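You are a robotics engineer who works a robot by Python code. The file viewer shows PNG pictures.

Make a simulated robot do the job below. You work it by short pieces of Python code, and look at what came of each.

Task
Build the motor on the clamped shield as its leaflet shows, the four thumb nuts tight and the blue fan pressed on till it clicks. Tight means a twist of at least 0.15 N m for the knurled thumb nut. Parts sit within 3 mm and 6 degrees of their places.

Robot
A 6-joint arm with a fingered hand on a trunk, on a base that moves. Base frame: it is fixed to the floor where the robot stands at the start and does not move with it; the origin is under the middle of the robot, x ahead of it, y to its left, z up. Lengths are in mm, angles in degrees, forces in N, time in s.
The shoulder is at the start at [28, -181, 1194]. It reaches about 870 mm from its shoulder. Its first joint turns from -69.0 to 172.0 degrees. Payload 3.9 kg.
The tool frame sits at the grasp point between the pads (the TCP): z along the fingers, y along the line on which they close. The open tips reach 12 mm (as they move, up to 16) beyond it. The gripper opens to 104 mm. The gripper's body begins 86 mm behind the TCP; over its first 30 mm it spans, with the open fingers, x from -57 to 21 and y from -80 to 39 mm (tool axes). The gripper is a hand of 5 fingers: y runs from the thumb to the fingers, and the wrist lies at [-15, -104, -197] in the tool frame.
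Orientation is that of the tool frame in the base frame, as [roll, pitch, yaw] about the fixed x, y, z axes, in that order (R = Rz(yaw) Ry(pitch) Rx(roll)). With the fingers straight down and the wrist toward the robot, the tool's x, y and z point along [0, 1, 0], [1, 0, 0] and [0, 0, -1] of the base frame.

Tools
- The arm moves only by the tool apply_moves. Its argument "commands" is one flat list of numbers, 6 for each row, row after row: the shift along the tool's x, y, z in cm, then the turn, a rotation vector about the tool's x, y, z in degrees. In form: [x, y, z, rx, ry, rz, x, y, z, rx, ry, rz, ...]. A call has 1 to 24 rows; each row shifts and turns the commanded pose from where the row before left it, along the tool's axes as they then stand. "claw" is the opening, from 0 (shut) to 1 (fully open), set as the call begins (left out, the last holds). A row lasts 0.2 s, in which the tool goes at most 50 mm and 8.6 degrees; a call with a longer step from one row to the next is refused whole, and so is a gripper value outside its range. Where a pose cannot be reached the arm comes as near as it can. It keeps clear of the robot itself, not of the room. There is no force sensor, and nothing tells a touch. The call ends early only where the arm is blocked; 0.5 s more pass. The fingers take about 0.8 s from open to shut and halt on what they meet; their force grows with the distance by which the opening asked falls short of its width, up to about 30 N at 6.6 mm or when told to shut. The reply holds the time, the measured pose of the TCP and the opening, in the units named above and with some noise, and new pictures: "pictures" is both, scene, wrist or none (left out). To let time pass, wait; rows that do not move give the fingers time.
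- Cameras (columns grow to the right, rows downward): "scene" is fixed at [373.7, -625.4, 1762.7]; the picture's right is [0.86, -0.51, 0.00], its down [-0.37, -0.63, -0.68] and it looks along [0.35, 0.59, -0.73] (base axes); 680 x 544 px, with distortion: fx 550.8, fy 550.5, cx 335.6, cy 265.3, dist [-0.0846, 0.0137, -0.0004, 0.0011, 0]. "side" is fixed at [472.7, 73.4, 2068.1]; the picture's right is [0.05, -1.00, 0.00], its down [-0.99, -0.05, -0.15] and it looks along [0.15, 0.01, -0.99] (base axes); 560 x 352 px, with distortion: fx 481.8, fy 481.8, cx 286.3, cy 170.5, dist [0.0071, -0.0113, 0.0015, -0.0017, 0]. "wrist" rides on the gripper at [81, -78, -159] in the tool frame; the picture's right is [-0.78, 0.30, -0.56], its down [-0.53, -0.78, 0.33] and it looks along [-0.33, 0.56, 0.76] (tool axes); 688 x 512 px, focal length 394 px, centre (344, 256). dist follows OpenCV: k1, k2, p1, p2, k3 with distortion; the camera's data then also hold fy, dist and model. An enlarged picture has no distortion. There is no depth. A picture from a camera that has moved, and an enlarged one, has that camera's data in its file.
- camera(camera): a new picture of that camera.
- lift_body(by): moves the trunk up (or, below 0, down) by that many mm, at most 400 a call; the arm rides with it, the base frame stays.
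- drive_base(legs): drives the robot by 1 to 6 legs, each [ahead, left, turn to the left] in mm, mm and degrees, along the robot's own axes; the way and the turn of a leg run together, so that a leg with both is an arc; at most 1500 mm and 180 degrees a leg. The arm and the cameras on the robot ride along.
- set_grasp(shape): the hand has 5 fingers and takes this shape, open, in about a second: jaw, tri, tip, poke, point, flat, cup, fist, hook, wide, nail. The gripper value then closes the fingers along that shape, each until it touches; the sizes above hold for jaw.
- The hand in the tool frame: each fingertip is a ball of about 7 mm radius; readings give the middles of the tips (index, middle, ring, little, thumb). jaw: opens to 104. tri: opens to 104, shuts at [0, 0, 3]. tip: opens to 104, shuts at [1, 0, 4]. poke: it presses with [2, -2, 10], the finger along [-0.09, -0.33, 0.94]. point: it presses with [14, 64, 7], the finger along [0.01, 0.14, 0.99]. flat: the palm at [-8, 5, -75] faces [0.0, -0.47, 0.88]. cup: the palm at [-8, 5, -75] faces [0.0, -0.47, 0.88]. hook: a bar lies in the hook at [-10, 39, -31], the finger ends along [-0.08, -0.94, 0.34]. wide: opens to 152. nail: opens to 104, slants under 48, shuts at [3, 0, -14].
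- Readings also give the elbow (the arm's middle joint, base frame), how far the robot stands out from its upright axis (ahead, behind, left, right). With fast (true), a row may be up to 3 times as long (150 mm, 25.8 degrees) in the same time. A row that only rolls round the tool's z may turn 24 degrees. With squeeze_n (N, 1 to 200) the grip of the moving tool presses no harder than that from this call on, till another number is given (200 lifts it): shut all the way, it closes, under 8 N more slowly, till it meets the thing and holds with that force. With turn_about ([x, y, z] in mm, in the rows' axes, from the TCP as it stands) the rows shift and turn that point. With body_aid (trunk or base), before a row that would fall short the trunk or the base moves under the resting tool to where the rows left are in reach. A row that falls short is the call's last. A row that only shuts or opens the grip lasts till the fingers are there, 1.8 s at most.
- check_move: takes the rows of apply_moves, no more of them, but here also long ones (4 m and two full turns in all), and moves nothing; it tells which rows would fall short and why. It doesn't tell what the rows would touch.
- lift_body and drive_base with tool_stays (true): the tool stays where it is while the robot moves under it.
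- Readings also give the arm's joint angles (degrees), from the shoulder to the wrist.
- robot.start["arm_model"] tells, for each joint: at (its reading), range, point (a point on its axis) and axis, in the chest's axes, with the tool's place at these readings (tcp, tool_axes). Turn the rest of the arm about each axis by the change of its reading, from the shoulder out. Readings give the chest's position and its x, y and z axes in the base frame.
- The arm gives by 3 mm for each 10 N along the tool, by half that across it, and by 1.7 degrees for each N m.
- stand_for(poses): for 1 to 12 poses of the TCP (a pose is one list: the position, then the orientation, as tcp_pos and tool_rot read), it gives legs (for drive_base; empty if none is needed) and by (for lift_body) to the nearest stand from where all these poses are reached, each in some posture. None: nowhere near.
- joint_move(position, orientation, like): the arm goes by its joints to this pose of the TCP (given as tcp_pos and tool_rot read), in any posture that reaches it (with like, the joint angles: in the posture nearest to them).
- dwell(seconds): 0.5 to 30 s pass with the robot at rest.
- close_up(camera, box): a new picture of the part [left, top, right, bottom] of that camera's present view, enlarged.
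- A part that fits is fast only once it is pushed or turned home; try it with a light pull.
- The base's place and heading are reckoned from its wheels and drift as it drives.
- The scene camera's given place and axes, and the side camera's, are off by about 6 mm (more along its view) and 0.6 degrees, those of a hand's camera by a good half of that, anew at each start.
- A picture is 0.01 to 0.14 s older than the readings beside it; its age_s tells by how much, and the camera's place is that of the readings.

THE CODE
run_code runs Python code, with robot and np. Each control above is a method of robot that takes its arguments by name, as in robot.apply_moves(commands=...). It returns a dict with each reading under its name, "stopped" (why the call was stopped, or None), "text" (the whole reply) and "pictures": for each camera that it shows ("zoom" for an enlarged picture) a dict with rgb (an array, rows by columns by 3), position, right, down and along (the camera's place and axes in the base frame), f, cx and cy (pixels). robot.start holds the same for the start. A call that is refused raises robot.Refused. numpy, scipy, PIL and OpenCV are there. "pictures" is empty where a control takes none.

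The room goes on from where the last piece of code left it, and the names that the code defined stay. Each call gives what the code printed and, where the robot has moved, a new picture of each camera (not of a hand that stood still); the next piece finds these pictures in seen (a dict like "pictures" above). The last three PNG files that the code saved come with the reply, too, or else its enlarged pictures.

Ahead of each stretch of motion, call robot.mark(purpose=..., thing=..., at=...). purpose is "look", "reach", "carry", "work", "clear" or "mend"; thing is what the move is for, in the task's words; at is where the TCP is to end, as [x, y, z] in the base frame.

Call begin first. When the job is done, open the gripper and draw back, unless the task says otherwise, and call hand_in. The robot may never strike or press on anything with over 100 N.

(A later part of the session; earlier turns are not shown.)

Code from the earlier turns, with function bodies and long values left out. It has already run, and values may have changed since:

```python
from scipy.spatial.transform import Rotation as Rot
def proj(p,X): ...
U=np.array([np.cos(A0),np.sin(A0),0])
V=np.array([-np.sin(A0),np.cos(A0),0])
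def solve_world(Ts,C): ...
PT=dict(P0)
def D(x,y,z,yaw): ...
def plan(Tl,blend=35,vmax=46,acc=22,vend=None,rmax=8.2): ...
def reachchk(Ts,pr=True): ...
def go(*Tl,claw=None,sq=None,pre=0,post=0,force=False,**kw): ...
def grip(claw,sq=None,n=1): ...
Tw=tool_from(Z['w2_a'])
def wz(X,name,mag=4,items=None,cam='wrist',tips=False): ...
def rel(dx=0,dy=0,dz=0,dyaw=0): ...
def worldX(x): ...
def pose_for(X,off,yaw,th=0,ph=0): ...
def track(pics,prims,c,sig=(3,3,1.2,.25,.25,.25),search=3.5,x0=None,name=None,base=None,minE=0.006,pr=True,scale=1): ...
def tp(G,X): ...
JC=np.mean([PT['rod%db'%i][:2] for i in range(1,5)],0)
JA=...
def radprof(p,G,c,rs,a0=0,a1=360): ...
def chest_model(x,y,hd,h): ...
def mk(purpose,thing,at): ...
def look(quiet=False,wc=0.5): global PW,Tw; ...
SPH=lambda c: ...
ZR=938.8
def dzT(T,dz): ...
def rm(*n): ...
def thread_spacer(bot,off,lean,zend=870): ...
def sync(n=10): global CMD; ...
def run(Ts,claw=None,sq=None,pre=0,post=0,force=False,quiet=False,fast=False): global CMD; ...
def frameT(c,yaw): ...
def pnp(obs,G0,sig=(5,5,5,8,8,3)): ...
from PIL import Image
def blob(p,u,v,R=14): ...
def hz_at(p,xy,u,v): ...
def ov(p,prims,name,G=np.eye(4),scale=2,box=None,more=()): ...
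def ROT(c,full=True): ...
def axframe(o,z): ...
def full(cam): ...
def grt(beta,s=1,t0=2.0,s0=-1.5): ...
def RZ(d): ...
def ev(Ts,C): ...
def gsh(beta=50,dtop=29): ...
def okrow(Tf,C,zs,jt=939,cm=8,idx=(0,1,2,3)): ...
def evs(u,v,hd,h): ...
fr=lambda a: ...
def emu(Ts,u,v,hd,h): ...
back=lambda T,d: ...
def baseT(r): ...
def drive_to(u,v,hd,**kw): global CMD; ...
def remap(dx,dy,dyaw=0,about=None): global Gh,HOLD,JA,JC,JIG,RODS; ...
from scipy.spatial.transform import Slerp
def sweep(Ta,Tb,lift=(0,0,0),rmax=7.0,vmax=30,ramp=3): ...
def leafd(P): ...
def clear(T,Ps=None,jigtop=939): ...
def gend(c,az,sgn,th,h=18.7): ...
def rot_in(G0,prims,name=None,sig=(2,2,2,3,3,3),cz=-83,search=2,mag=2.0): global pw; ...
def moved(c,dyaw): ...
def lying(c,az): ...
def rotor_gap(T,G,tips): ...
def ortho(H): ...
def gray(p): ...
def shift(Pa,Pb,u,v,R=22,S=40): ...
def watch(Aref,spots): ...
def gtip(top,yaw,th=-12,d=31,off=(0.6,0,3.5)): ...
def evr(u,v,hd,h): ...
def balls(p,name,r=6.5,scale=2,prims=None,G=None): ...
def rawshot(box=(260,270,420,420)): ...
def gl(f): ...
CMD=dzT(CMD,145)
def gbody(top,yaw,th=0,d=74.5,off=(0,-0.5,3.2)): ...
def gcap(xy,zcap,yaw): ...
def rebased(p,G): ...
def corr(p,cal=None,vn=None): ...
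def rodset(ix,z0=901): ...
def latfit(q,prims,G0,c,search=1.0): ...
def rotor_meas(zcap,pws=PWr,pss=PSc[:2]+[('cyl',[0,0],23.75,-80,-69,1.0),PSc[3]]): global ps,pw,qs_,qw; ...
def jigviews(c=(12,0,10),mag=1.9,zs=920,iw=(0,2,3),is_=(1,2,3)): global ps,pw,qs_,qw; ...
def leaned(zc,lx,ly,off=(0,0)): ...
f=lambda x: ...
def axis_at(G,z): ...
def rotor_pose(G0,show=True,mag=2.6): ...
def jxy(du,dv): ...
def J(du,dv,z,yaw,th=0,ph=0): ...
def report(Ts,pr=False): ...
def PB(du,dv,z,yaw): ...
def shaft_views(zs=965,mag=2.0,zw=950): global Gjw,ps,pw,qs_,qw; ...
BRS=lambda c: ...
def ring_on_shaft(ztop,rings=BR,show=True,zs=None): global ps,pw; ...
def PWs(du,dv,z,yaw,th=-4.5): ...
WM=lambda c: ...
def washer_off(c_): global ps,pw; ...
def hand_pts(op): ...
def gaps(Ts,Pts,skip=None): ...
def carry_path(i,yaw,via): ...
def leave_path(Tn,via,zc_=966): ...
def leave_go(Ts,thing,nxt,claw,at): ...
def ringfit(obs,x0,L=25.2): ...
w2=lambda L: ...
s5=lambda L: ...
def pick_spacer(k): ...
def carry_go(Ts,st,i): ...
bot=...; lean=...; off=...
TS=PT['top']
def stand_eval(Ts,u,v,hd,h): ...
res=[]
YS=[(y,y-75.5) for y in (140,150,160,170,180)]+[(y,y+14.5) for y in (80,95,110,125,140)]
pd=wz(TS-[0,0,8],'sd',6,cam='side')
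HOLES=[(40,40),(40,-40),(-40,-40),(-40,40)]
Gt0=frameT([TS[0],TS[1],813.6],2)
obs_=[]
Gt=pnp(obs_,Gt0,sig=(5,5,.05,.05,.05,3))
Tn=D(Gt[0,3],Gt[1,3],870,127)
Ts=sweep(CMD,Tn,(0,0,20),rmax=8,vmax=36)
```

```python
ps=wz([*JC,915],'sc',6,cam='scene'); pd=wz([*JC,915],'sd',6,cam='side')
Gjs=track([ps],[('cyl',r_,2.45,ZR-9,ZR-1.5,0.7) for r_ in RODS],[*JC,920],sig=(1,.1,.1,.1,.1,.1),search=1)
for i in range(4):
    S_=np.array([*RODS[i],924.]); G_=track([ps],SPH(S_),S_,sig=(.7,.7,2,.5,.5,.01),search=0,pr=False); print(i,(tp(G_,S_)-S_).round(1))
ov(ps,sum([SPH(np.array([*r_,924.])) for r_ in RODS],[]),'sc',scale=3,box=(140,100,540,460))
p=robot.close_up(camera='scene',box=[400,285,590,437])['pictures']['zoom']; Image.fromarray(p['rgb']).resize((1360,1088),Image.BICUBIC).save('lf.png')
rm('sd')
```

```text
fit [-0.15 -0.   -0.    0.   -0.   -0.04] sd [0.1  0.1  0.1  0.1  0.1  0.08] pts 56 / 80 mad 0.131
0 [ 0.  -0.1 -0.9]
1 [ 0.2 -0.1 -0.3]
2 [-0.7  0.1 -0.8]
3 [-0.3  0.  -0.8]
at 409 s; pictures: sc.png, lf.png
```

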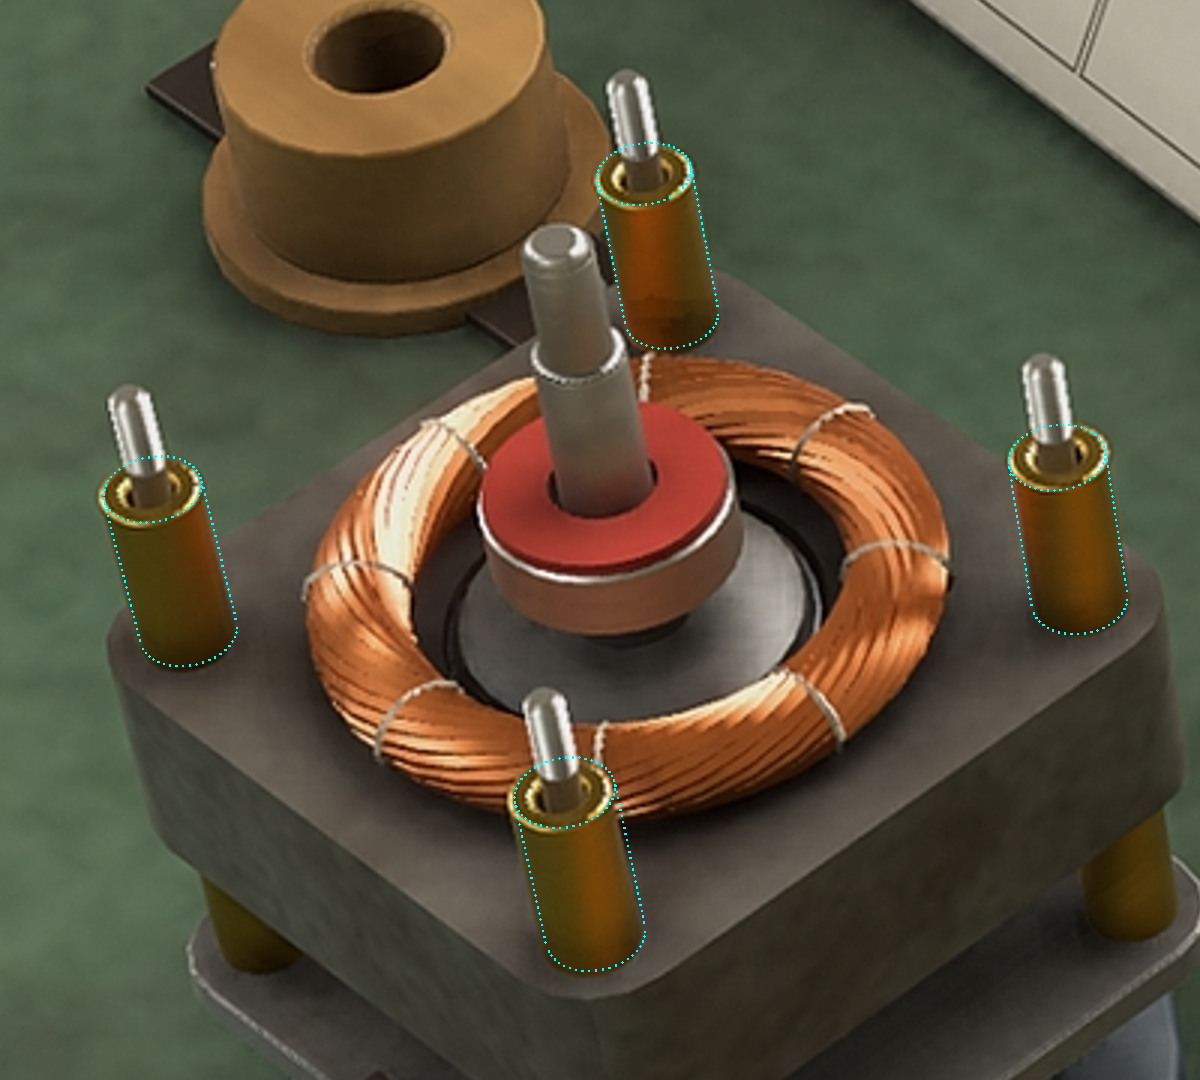

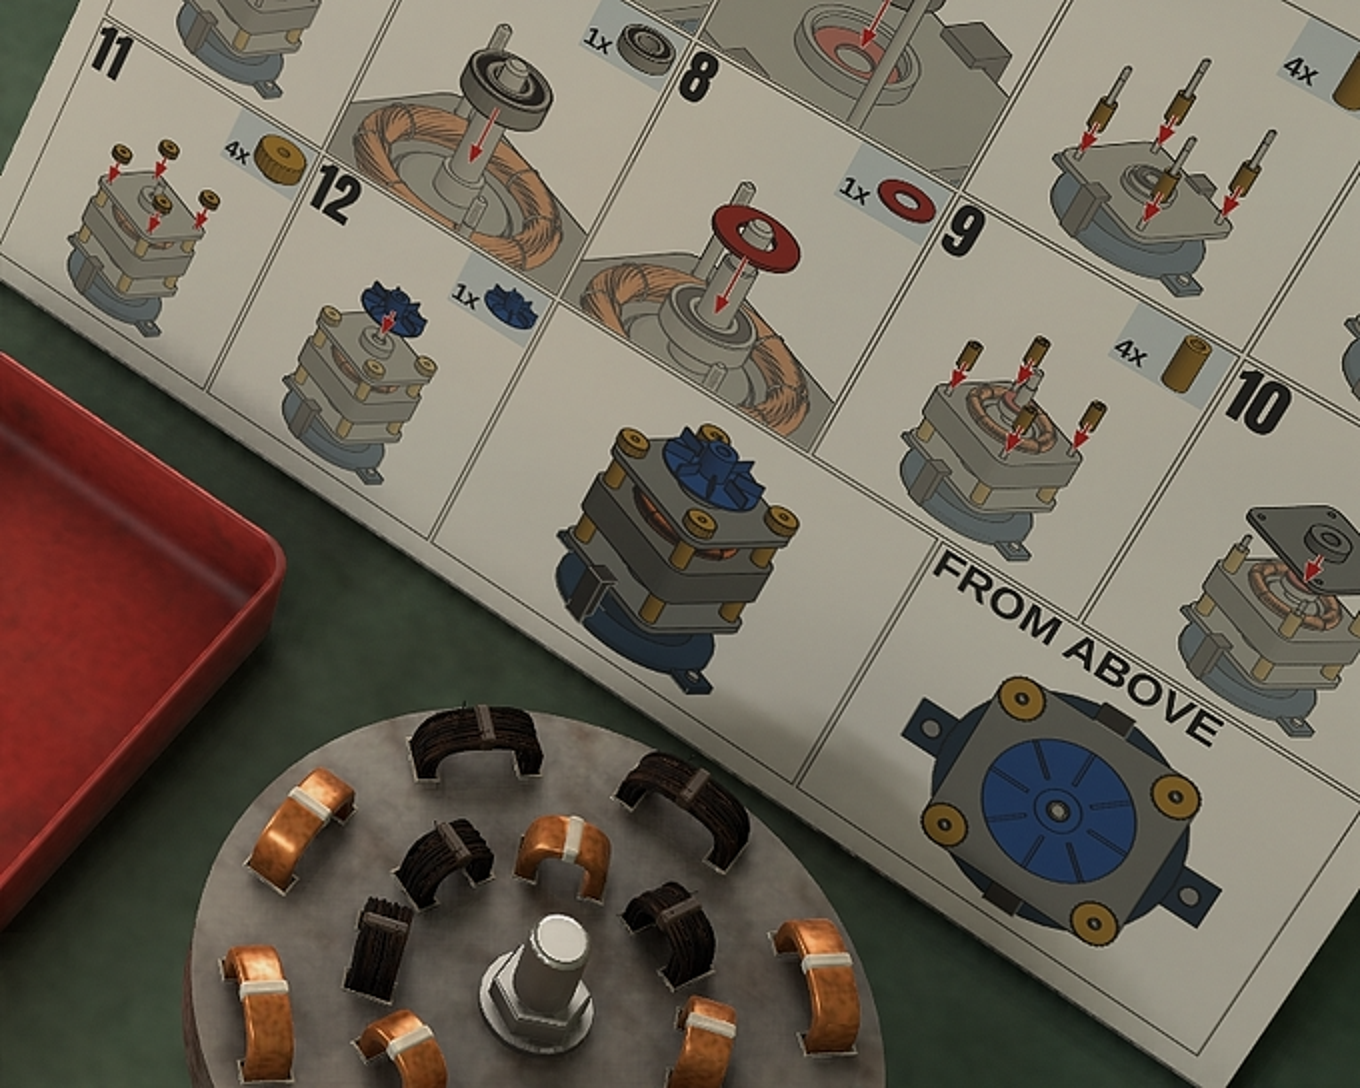

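```python
Tn=D(Gt[0,3]+3,Gt[1,3]-3,858,127); Ts=sweep(CMD,Tn,(0,0,24),rmax=8,vmax=36)
r=run(Ts,claw=0.47,sq=200); print(r['fingertips']); look()
SHM=[('circ',[0,0,11.5],18.0),('circ',[0,0,11.5],7.5)]+[('circ',[*h,0],3.2) for h in HOLES]
pw=wz(tp(Gt,[0,0,5]),'a',1.8)
Gt2=track([pw],SHM,tp(Gt,[0,0,5]),base=Gt,sig=(8,8,.7,.2,.2,1),search=10,name='a',scale=2); print(Gt2[:3,3]-Gt[:3,3],np.degrees(np.arctan2(Gt2[1,0],Gt2[0,0])))
print(radprof(pw,Gt2,[0,0,11.5],np.arange(5,21,.05))); print([radprof(pw,Gt2,[*h,0],np.arange(2,5,.05)) for h in HOLES])
```

```text
t 412.1 n 11 pos [473.5, 540.0, 857.6] rot [-179.7, -0.1, 127.0] w 47.1 dev [-1.   0.9 -0.4] m 14 sv 47
[[8.9, 30.5, 4.7], [-8.6, 30.8, 4.2], [-24.3, -6.2, -56.3], [-35.9, -8.1, -62.0], [0.1, -32.2, 2.4]]
   read-cmd [-0.8  1.3  0.2] rot [-0.09  0.3  -0.06]
   fit [ 4.11 -2.11  0.   -0.01 -0.07 -0.15] sd [0.22 0.08 0.4  0.18 0.18 0.17] pts 163 / 299 mad 0.1
[ 4.12 -2.11  0.  ] 3.6047913147712345
[(np.float64(5.6), np.float64(0.004)), (np.float64(5.95), np.float64(0.02)), (np.float64(7.6), np.float64(0.334)), (np.float64(17.9), np.float64(0.04)), (np.float64(18.8), np.float64(0.003)), (np.float64(19.0), np.float64(0.003)), (np.float64(19.2), np.float64(0.003)), (np.float64(19.5), np.float64(0.003)), (np.float64(19.6), np.float64(0.004)), (np.float64(19.7), np.float64(0.004)), (np.float64(19.85), np.float64(0.004)), (np.float64(20.4), np.float64(0.006)), (np.float64(20.55), np.float64(0.006)), (np.float64(20.75), np.float64(0.006)), (np.float64(20.9), np.float64(0.005))]
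[[(np.float64(2.3), np.float64(0.377)), (np.float64(2.4), np.float64(0.383)), (np.float64(2.65), np.float64(0.399)), (np.float64(2.8), np.float64(0.403))], [], [(np.float64(2.25), np.float64(0.142)), (np.float64(2.4), np.float64(0.188)), (np.float64(2.65), np.float64(0.265)), (np.float64(2.75), np.float64(0.265)), (np.float64(2.85), np.float64(0.274)), (np.float64(4.0), np.float64(0.004)), (np.float64(4.1), np.float64(0.004))], [(np.float64(2.25), np.float64(0.157)), (np.float64(2.55), np.float64(0.25)), (np.float64(2.95), np.float64(0.237)), (np.float64(3.35), np.float64(0.128)), (np.float64(4.15), np.float64(0.003)), (np.float64(4.4), np.float64(0.003))]]
at 412 s; pictures: scene, wrist, side, a.png
```

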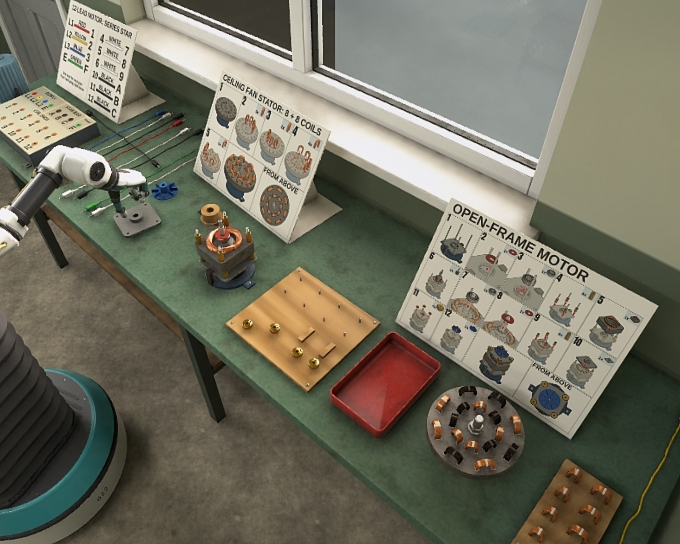

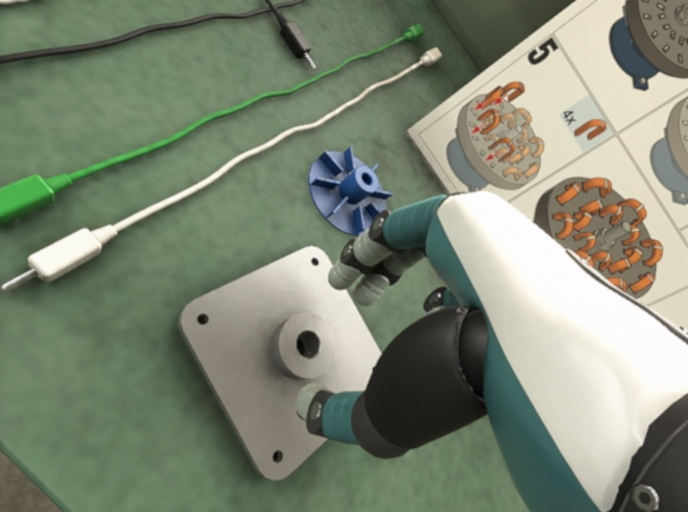

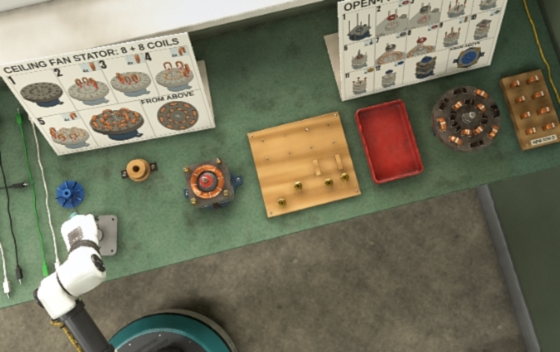

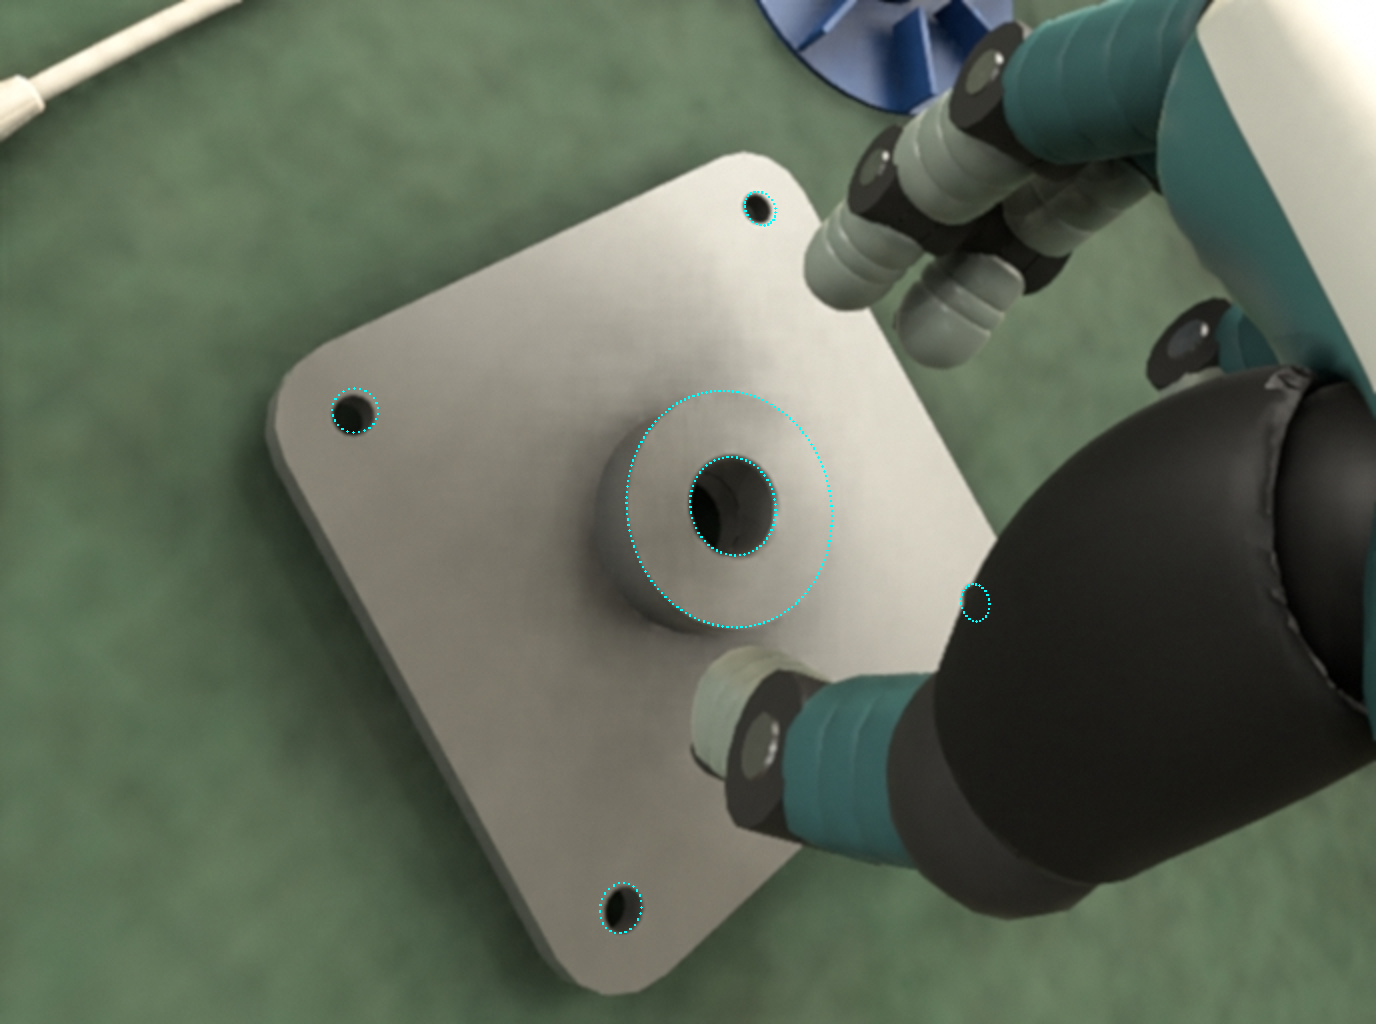

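```python
remap(4.1,-2.1); Gt=Gt2
Tg=pose_for(tp(Gt,[0,0,11.5]),[-0.2,-0.9,0.0],127,0,2); Tg[:3,3]+=(CMD[:3,3]-Tw[:3,3])*[1,1,0]
r=go(dzT(Tg,12),Tg,blend=6,vmax=14,acc=10,vend=4,post=1); look(); print(r['fingertips'])
SHM=[('circ',[0,0,11.5],17.95),('circ',[0,0,11.5],7.55)]+[('circ',[*h,0],2.85) for h in (HOLES[0],HOLES[2],HOLES[3])]
def shield(G0,sig=(2,2,2,2,2,2),search=2,name='a',prims=None):
    global pw
    pw=wz(worldX([22,-8,8]),'a',1.6); G=track([pw],prims or SHM,tp(G0,[0,0,5]),base=G0,sig=sig,search=search,name=name,scale=2)
    Hs=np.linalg.inv(Tw)@G; print('   boss top in tool',tp(Hs,[0,0,11.5]).round(2),'normal',Hs[:3,2].round(3),'| world',G[:3,3].round(1),'lean',np.degrees(G[:2,2]).round(2),'yaw',np.degrees(np.arctan2(G[1,0],G[0,0])).round(2)); return G,Hs
G_,Hs=shield(Gt,sig=(2,2,1,.2,.2,1))
ps=wz(tp(Gt,[0,0,10]),'sc',6,cam='scene')
```

```text
t 413.5 n 6 pos [475.4, 541.2, 825.1] rot [178.2, -0.2, 127.0] w 47.1 dev [-1.2  1.2 -0. ] m 30 sv 93
   read-cmd [-1.   0.9  0.2] rot [ 0.06  0.31 -0.01]
[[8.9, 30.5, 4.7], [-8.6, 30.8, 4.2], [-24.3, -6.2, -56.3], [-35.9, -8.1, -62.0], [0.1, -32.2, 2.4]]
   fit [-1.15 -0.13 -0.32  0.01 -0.03  0.56] sd [0.19 0.08 0.29 0.18 0.17 0.15] pts 186 / 265 mad 0.115
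   boss top in tool [ 0.47 -1.67  0.41] normal [ 0.01  0.03 -1.  ] | world [474.4 539.8 813.3] lean [-0.1 -0. ] yaw 4.16
at 414 s; pictures: scene, wrist, side, a.png, sc.png
```

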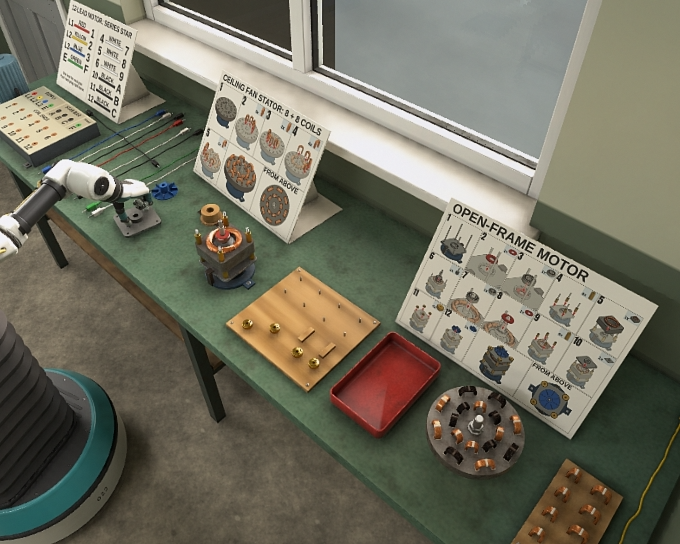

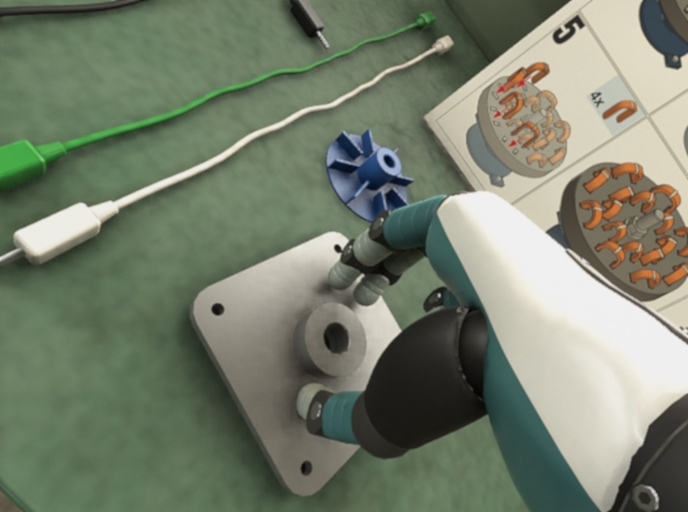

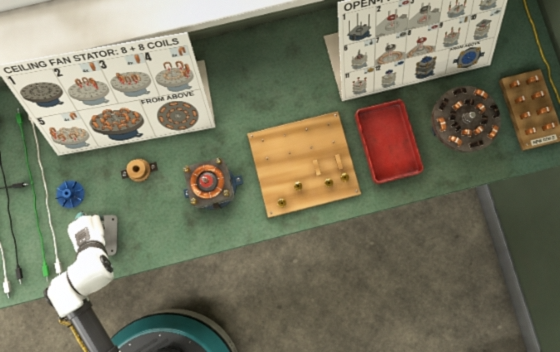

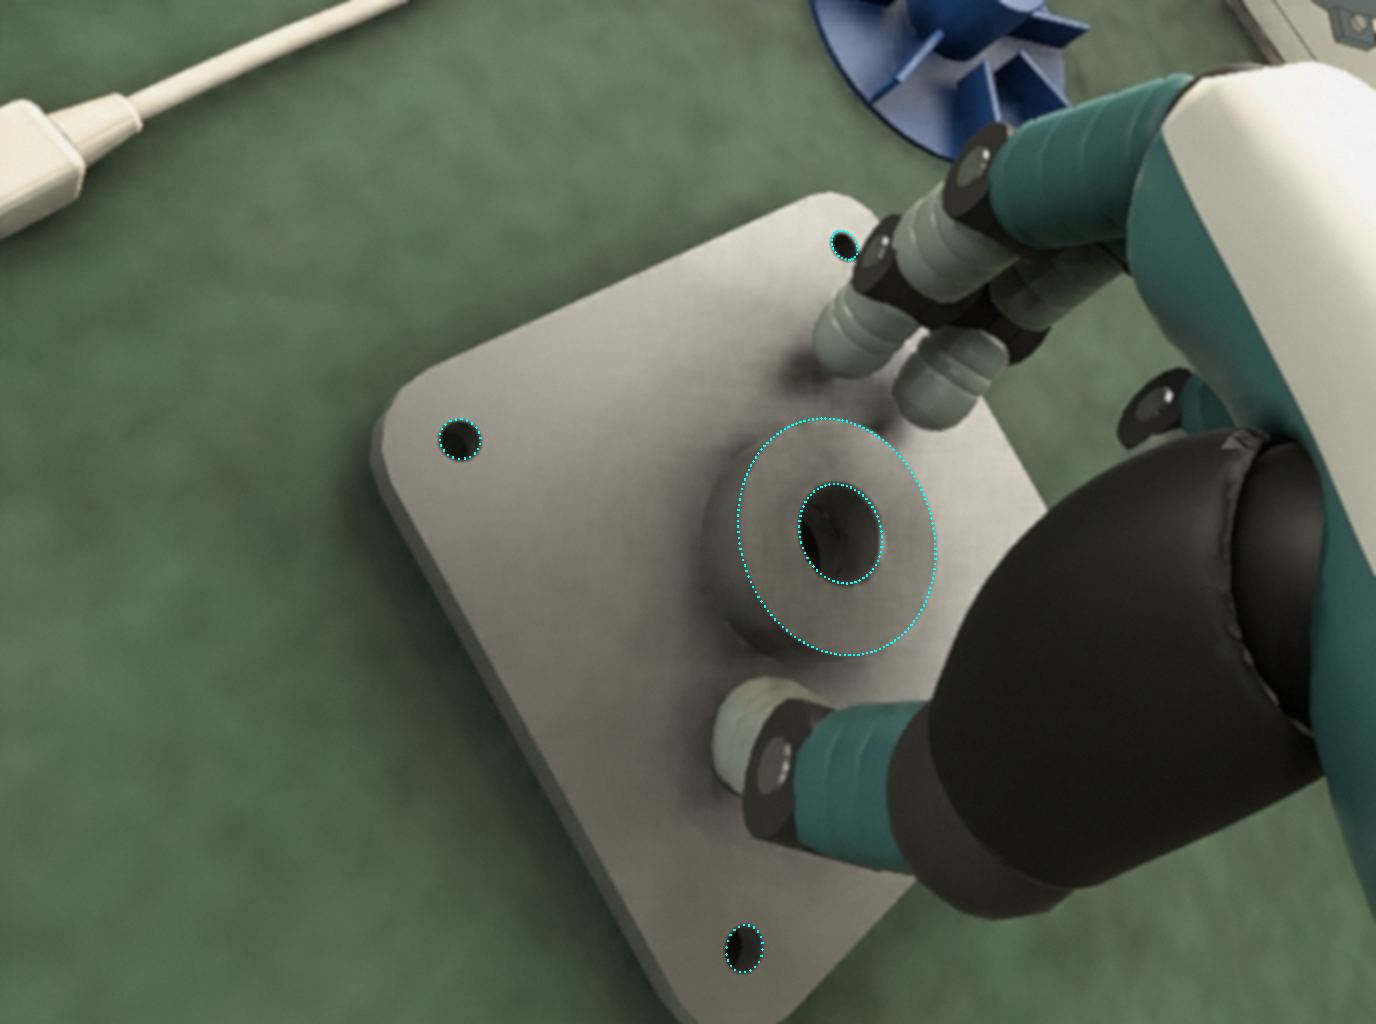

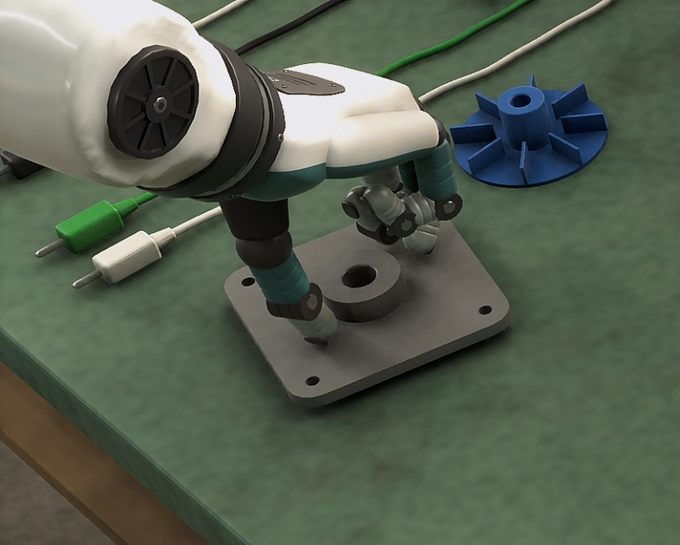

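```python
dv_=CMD[:3,:3]@np.array([0.5,-0.7,0])
r=run([rel(dv_[0],dv_[1],-1.3)],post=1)
r=grip(0,200); look(True); G1_,Hs1=shield(G_,name=None)
mk('carry','top shield',[JC[0],JC[1],940])
r=go(rel(0,0,9),vmax=5,acc=3); print(r['fingertips']); look(); G2_,Hs=shield(Tw@Hs1)
ps=wz(tp(Gt,[0,0,10]),'sc',6,cam='scene')
```

```text
t 414.2 n 2 pos [474.3, 539.7, 824.6] rot [178.3, -0.2, 127.0] w 46.7 dev [-1.4 -0.3  0.8] m 29 sv 93
t 415.6 n 1 pos [474.2, 539.9, 824.2] rot [178.3, -0.2, 127.0] w 27.4 dev [-1.5 -0.1  0.4] m 29 sv 93
   tips [[10.2, 19.0, 4.0], [-9.0, 19.5, 3.4], [-0.1, -23.3, 2.3]]
   fit [ 0.27 -0.76 -0.19 -0.12 -0.03 -0.05] sd [0.23 0.08 0.32 0.42 0.35 0.21] pts 173 / 265 mad 0.114
   boss top in tool [-0.56 -0.98 -0.71] normal [ 0.01  0.03 -1.  ] | world [474.7 539.1 813.1] lean [-0.13  0.12] yaw 4.12
t 416.7 n 3 pos [474.2, 541.3, 832.3] rot [178.3, -0.2, 127.0] w 23.1 dev [-1.5  1.3 -0.5] m 30 sv 93
[[10.0, 18.3, 4.1], [-9.0, 19.5, 3.4], [-24.6, -5.9, -64.3], [-36.8, -5.7, -70.7], [-1.0, -21.6, 2.7]]
   read-cmd [-1.2  1.3 -0.7] rot [ 0.05  0.31 -0.  ]
   fit [ 0.25 -0.31 -0.2  -1.34 -1.16  2.03] sd [0.22 0.08 0.31 0.44 0.37 0.21] pts 170 / 265 mad 0.114
   boss top in tool [-0.76 -0.99 -0.5 ] normal [ 0.04  0.03 -1.  ] | world [475.  539.1 821.4] lean [-1.36  1.42] yaw 6.16
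at 417 s; pictures: scene, wrist, side, a.png, sc.png
```

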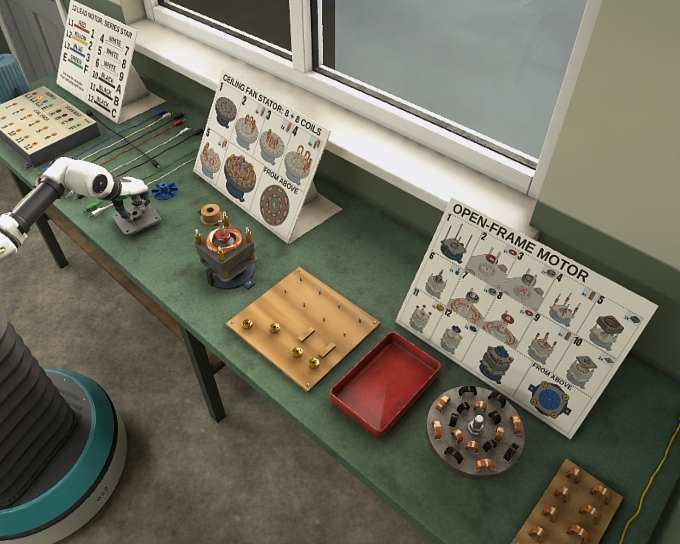

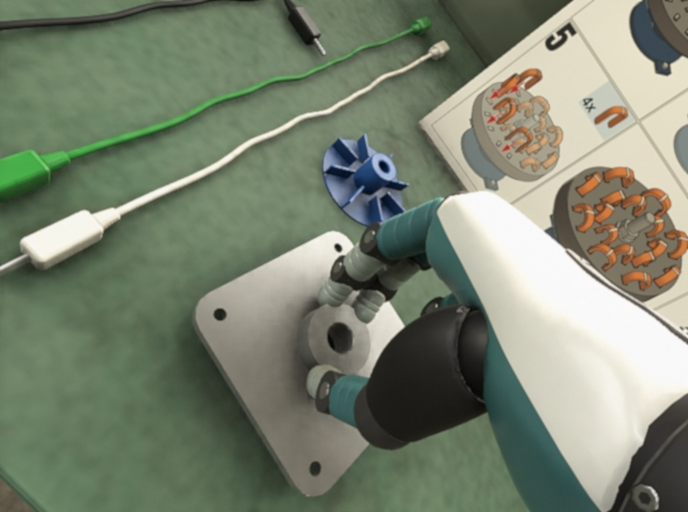

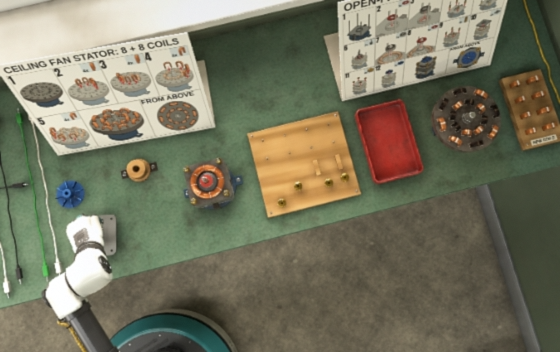

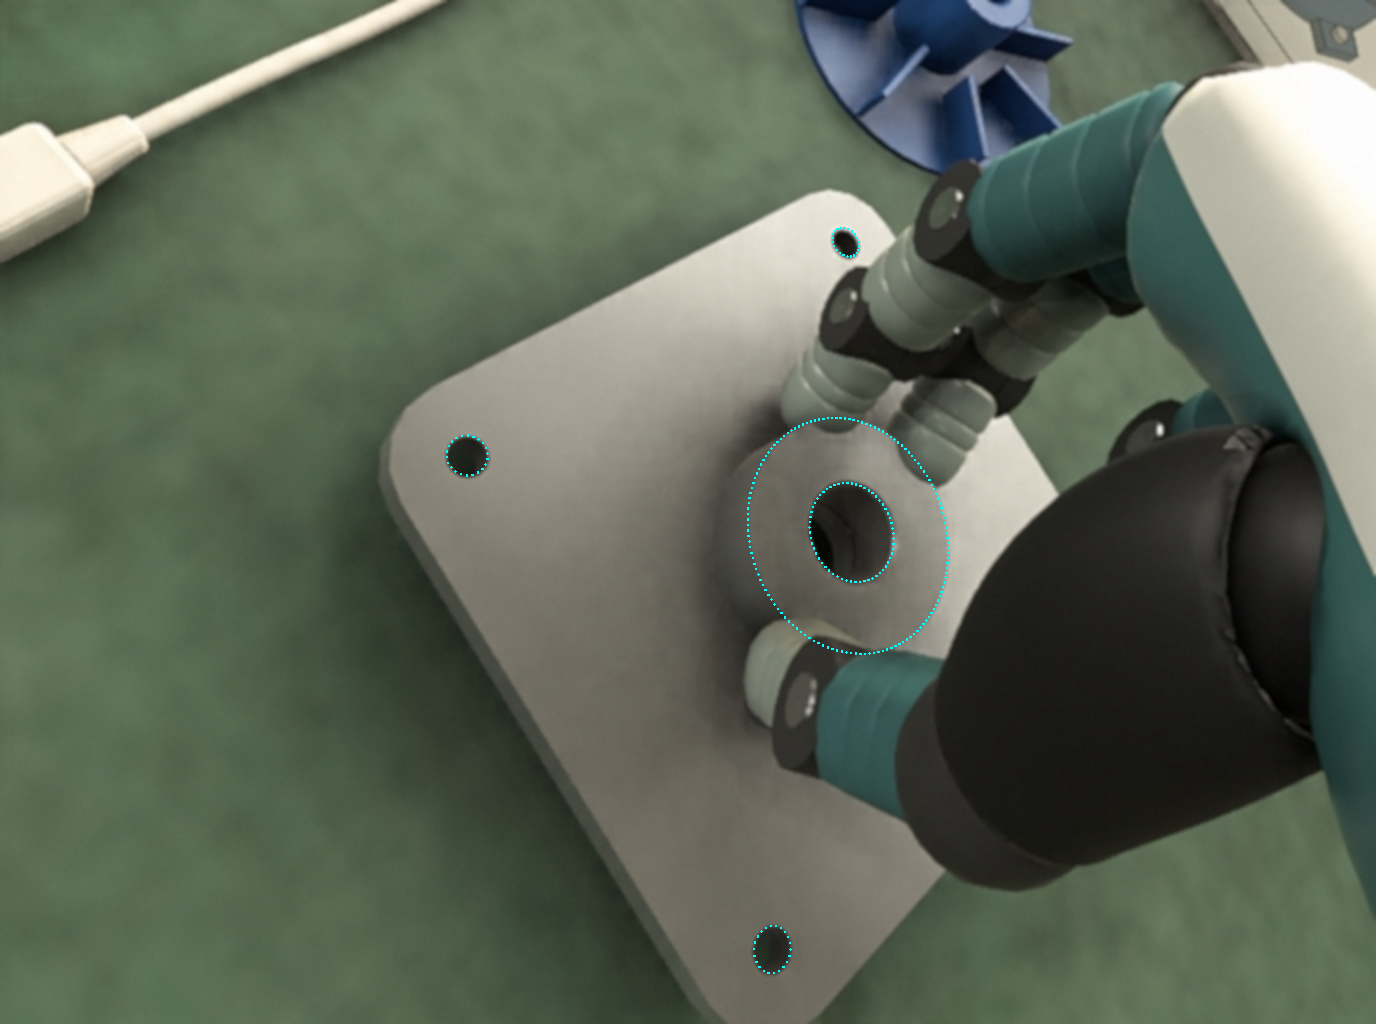

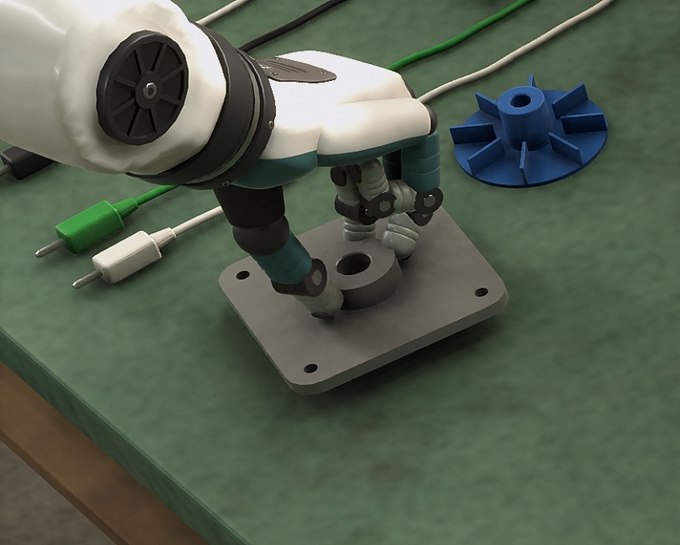

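```python
def shield_goal(z,Hs_,yaw=None): return frameT([JC[0],JC[1],z],JA if yaw is None else yaw)@np.linalg.inv(Hs_)
Tend=shield_goal(983,Hs); dirn=(Tend[:3,3]-CMD[:3,3]); dirn[2]=0; Ld=np.linalg.norm(dirn); dirn/=Ld; print(Ld)
T1=rel(*(dirn*35+[0,0,40]),dyaw=1.5)
r=go(rel(0,0,14),T1,blend=10,vmax=16,acc=7); print(r['fingertips']); look(); G2_,Hs2=shield(Tw@Hs,name=None)
```

```text
319.0706512891577
t 418.4 n 6 pos [490.8, 509.3, 874.1] rot [178.3, -0.3, 128.4] w 21.8 dev [-0.   0.9  1.3] m 30 sv 95
[[10.0, 18.3, 4.1], [-9.0, 19.5, 3.4], [-25.0, -3.7, -66.2], [-37.0, -4.6, -69.9], [-0.1, -23.3, 2.7]]
   read-cmd [-0.6  0.4  0.9] rot [ 0.12  0.34 -0.2 ]
   fit [-0.39  0.33 -0.14  0.3  -0.09 -0.97] sd [0.23 0.08 0.33 0.45 0.39 0.22] pts 145 / 265 mad 0.153
   boss top in tool [-0.28 -1.13 -0.37] normal [ 0.04  0.02 -1.  ] | world [490.1 507.5 862.1] lean [-1.43  1.03] yaw 6.48
at 418 s; pictures: scene, wrist, side, a.png
```

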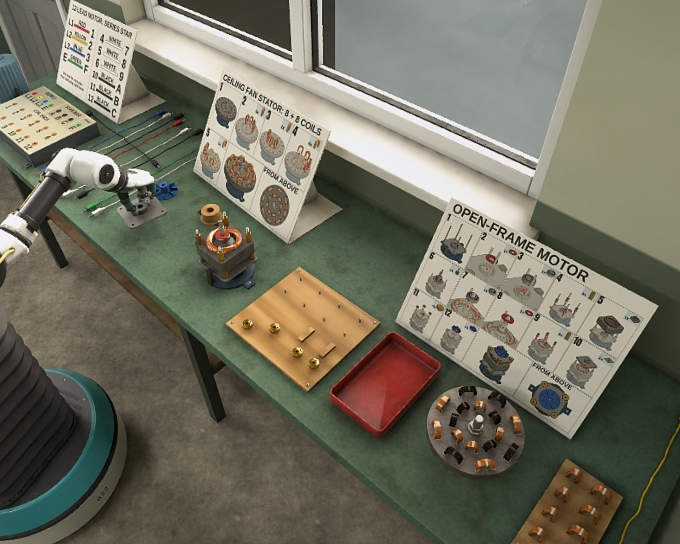

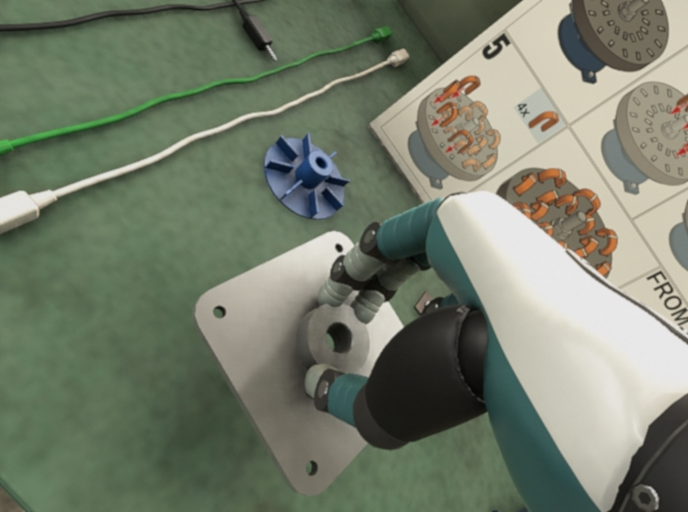

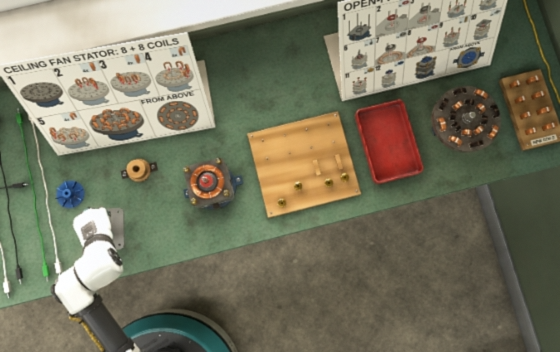

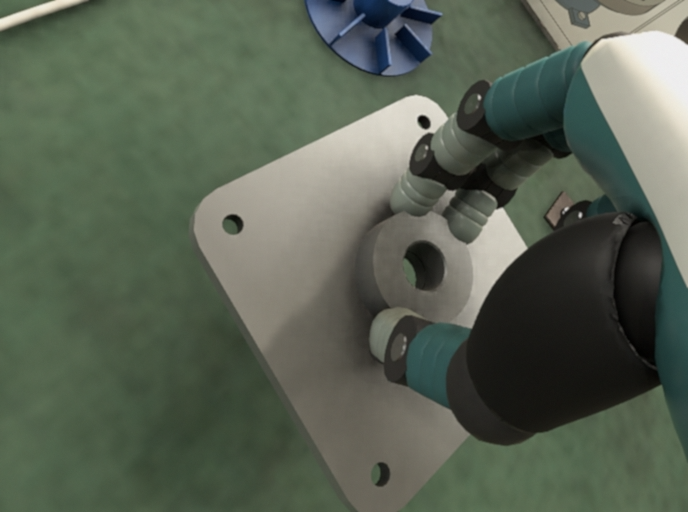

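```python
Hs=Hs2; Tend=shield_goal(982,Hs)
def between(a,b,t,z): 
    T_=np.eye(4); T_[:3,:3]=Slerp([0,1],Rot.from_matrix([a[:3,:3],b[:3,:3]]))(t).as_matrix(); T_[:3,3]=a[:3,3]*(1-t)+b[:3,3]*t; T_[2,3]=z; return T_
Ts=plan([CMD,between(CMD,Tend,0.42,Tend[2,3]+4),dzT(Tend,5),Tend],blend=[55,8],vmax=28,acc=9,vend=5); report(Ts); print(reachchk(Ts,False))
for T_ in Ts:
    G_=T_@Hs; print(round(np.linalg.norm(G_[:2,3]-JC)),round(G_[2,3]),end=' | ')
r=run(Ts); print(r['fingertips']); look(); G2_,Hs2=shield(Tw@Hs)
ps=wz([*JC,955],'sc',6,cam='scene'); pd=wz([*JC,970],'sd',6,cam='side')
```

```text
rows 16 margin 38.0 sv 45.0 clear [ 87.  65. 194.  98. 111.] max joint step 7.0
(np.float64(38.032035126081745), np.float64(45.02791759435584))
280 866 | 269 877 | 253 894 | 234 914 | 214 935 | 195 954 | 172 970 | 147 981 | 120 986 | 92 986 | 64 987 | 41 987 | 22 987 | 9 987 | 1 985 | 0 982 | t 422.5 n 16 pos [613.7, 253.0, 994.0] rot [178.7, -2.3, 138.4] w 22.3 dev [-0.4  0.9  0.8] m 38 sv 45
[[8.5, 19.1, 4.5], [-9.0, 20.0, 4.3], [-25.0, -3.7, -66.2], [-37.0, -4.6, -69.9], [-2.4, -22.3, 2.4]]
   read-cmd [-0.6  2.  -0.2] rot [0.18 0.2  0.05]
   fit [ 1.34 -0.79 -0.18 -0.86  0.11  0.69] sd [0.23 0.07 0.33 0.41 0.41 0.21] pts 160 / 265 mad 0.129
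   boss top in tool [-1.76 -0.75 -0.24] normal [ 0.04  0.04 -1.  ] | world [614.5 251.2 981.7] lean [0.3  0.68] yaw 17.22
at 423 s; pictures: scene, wrist, side, a.png, sc.png, sd.png
```

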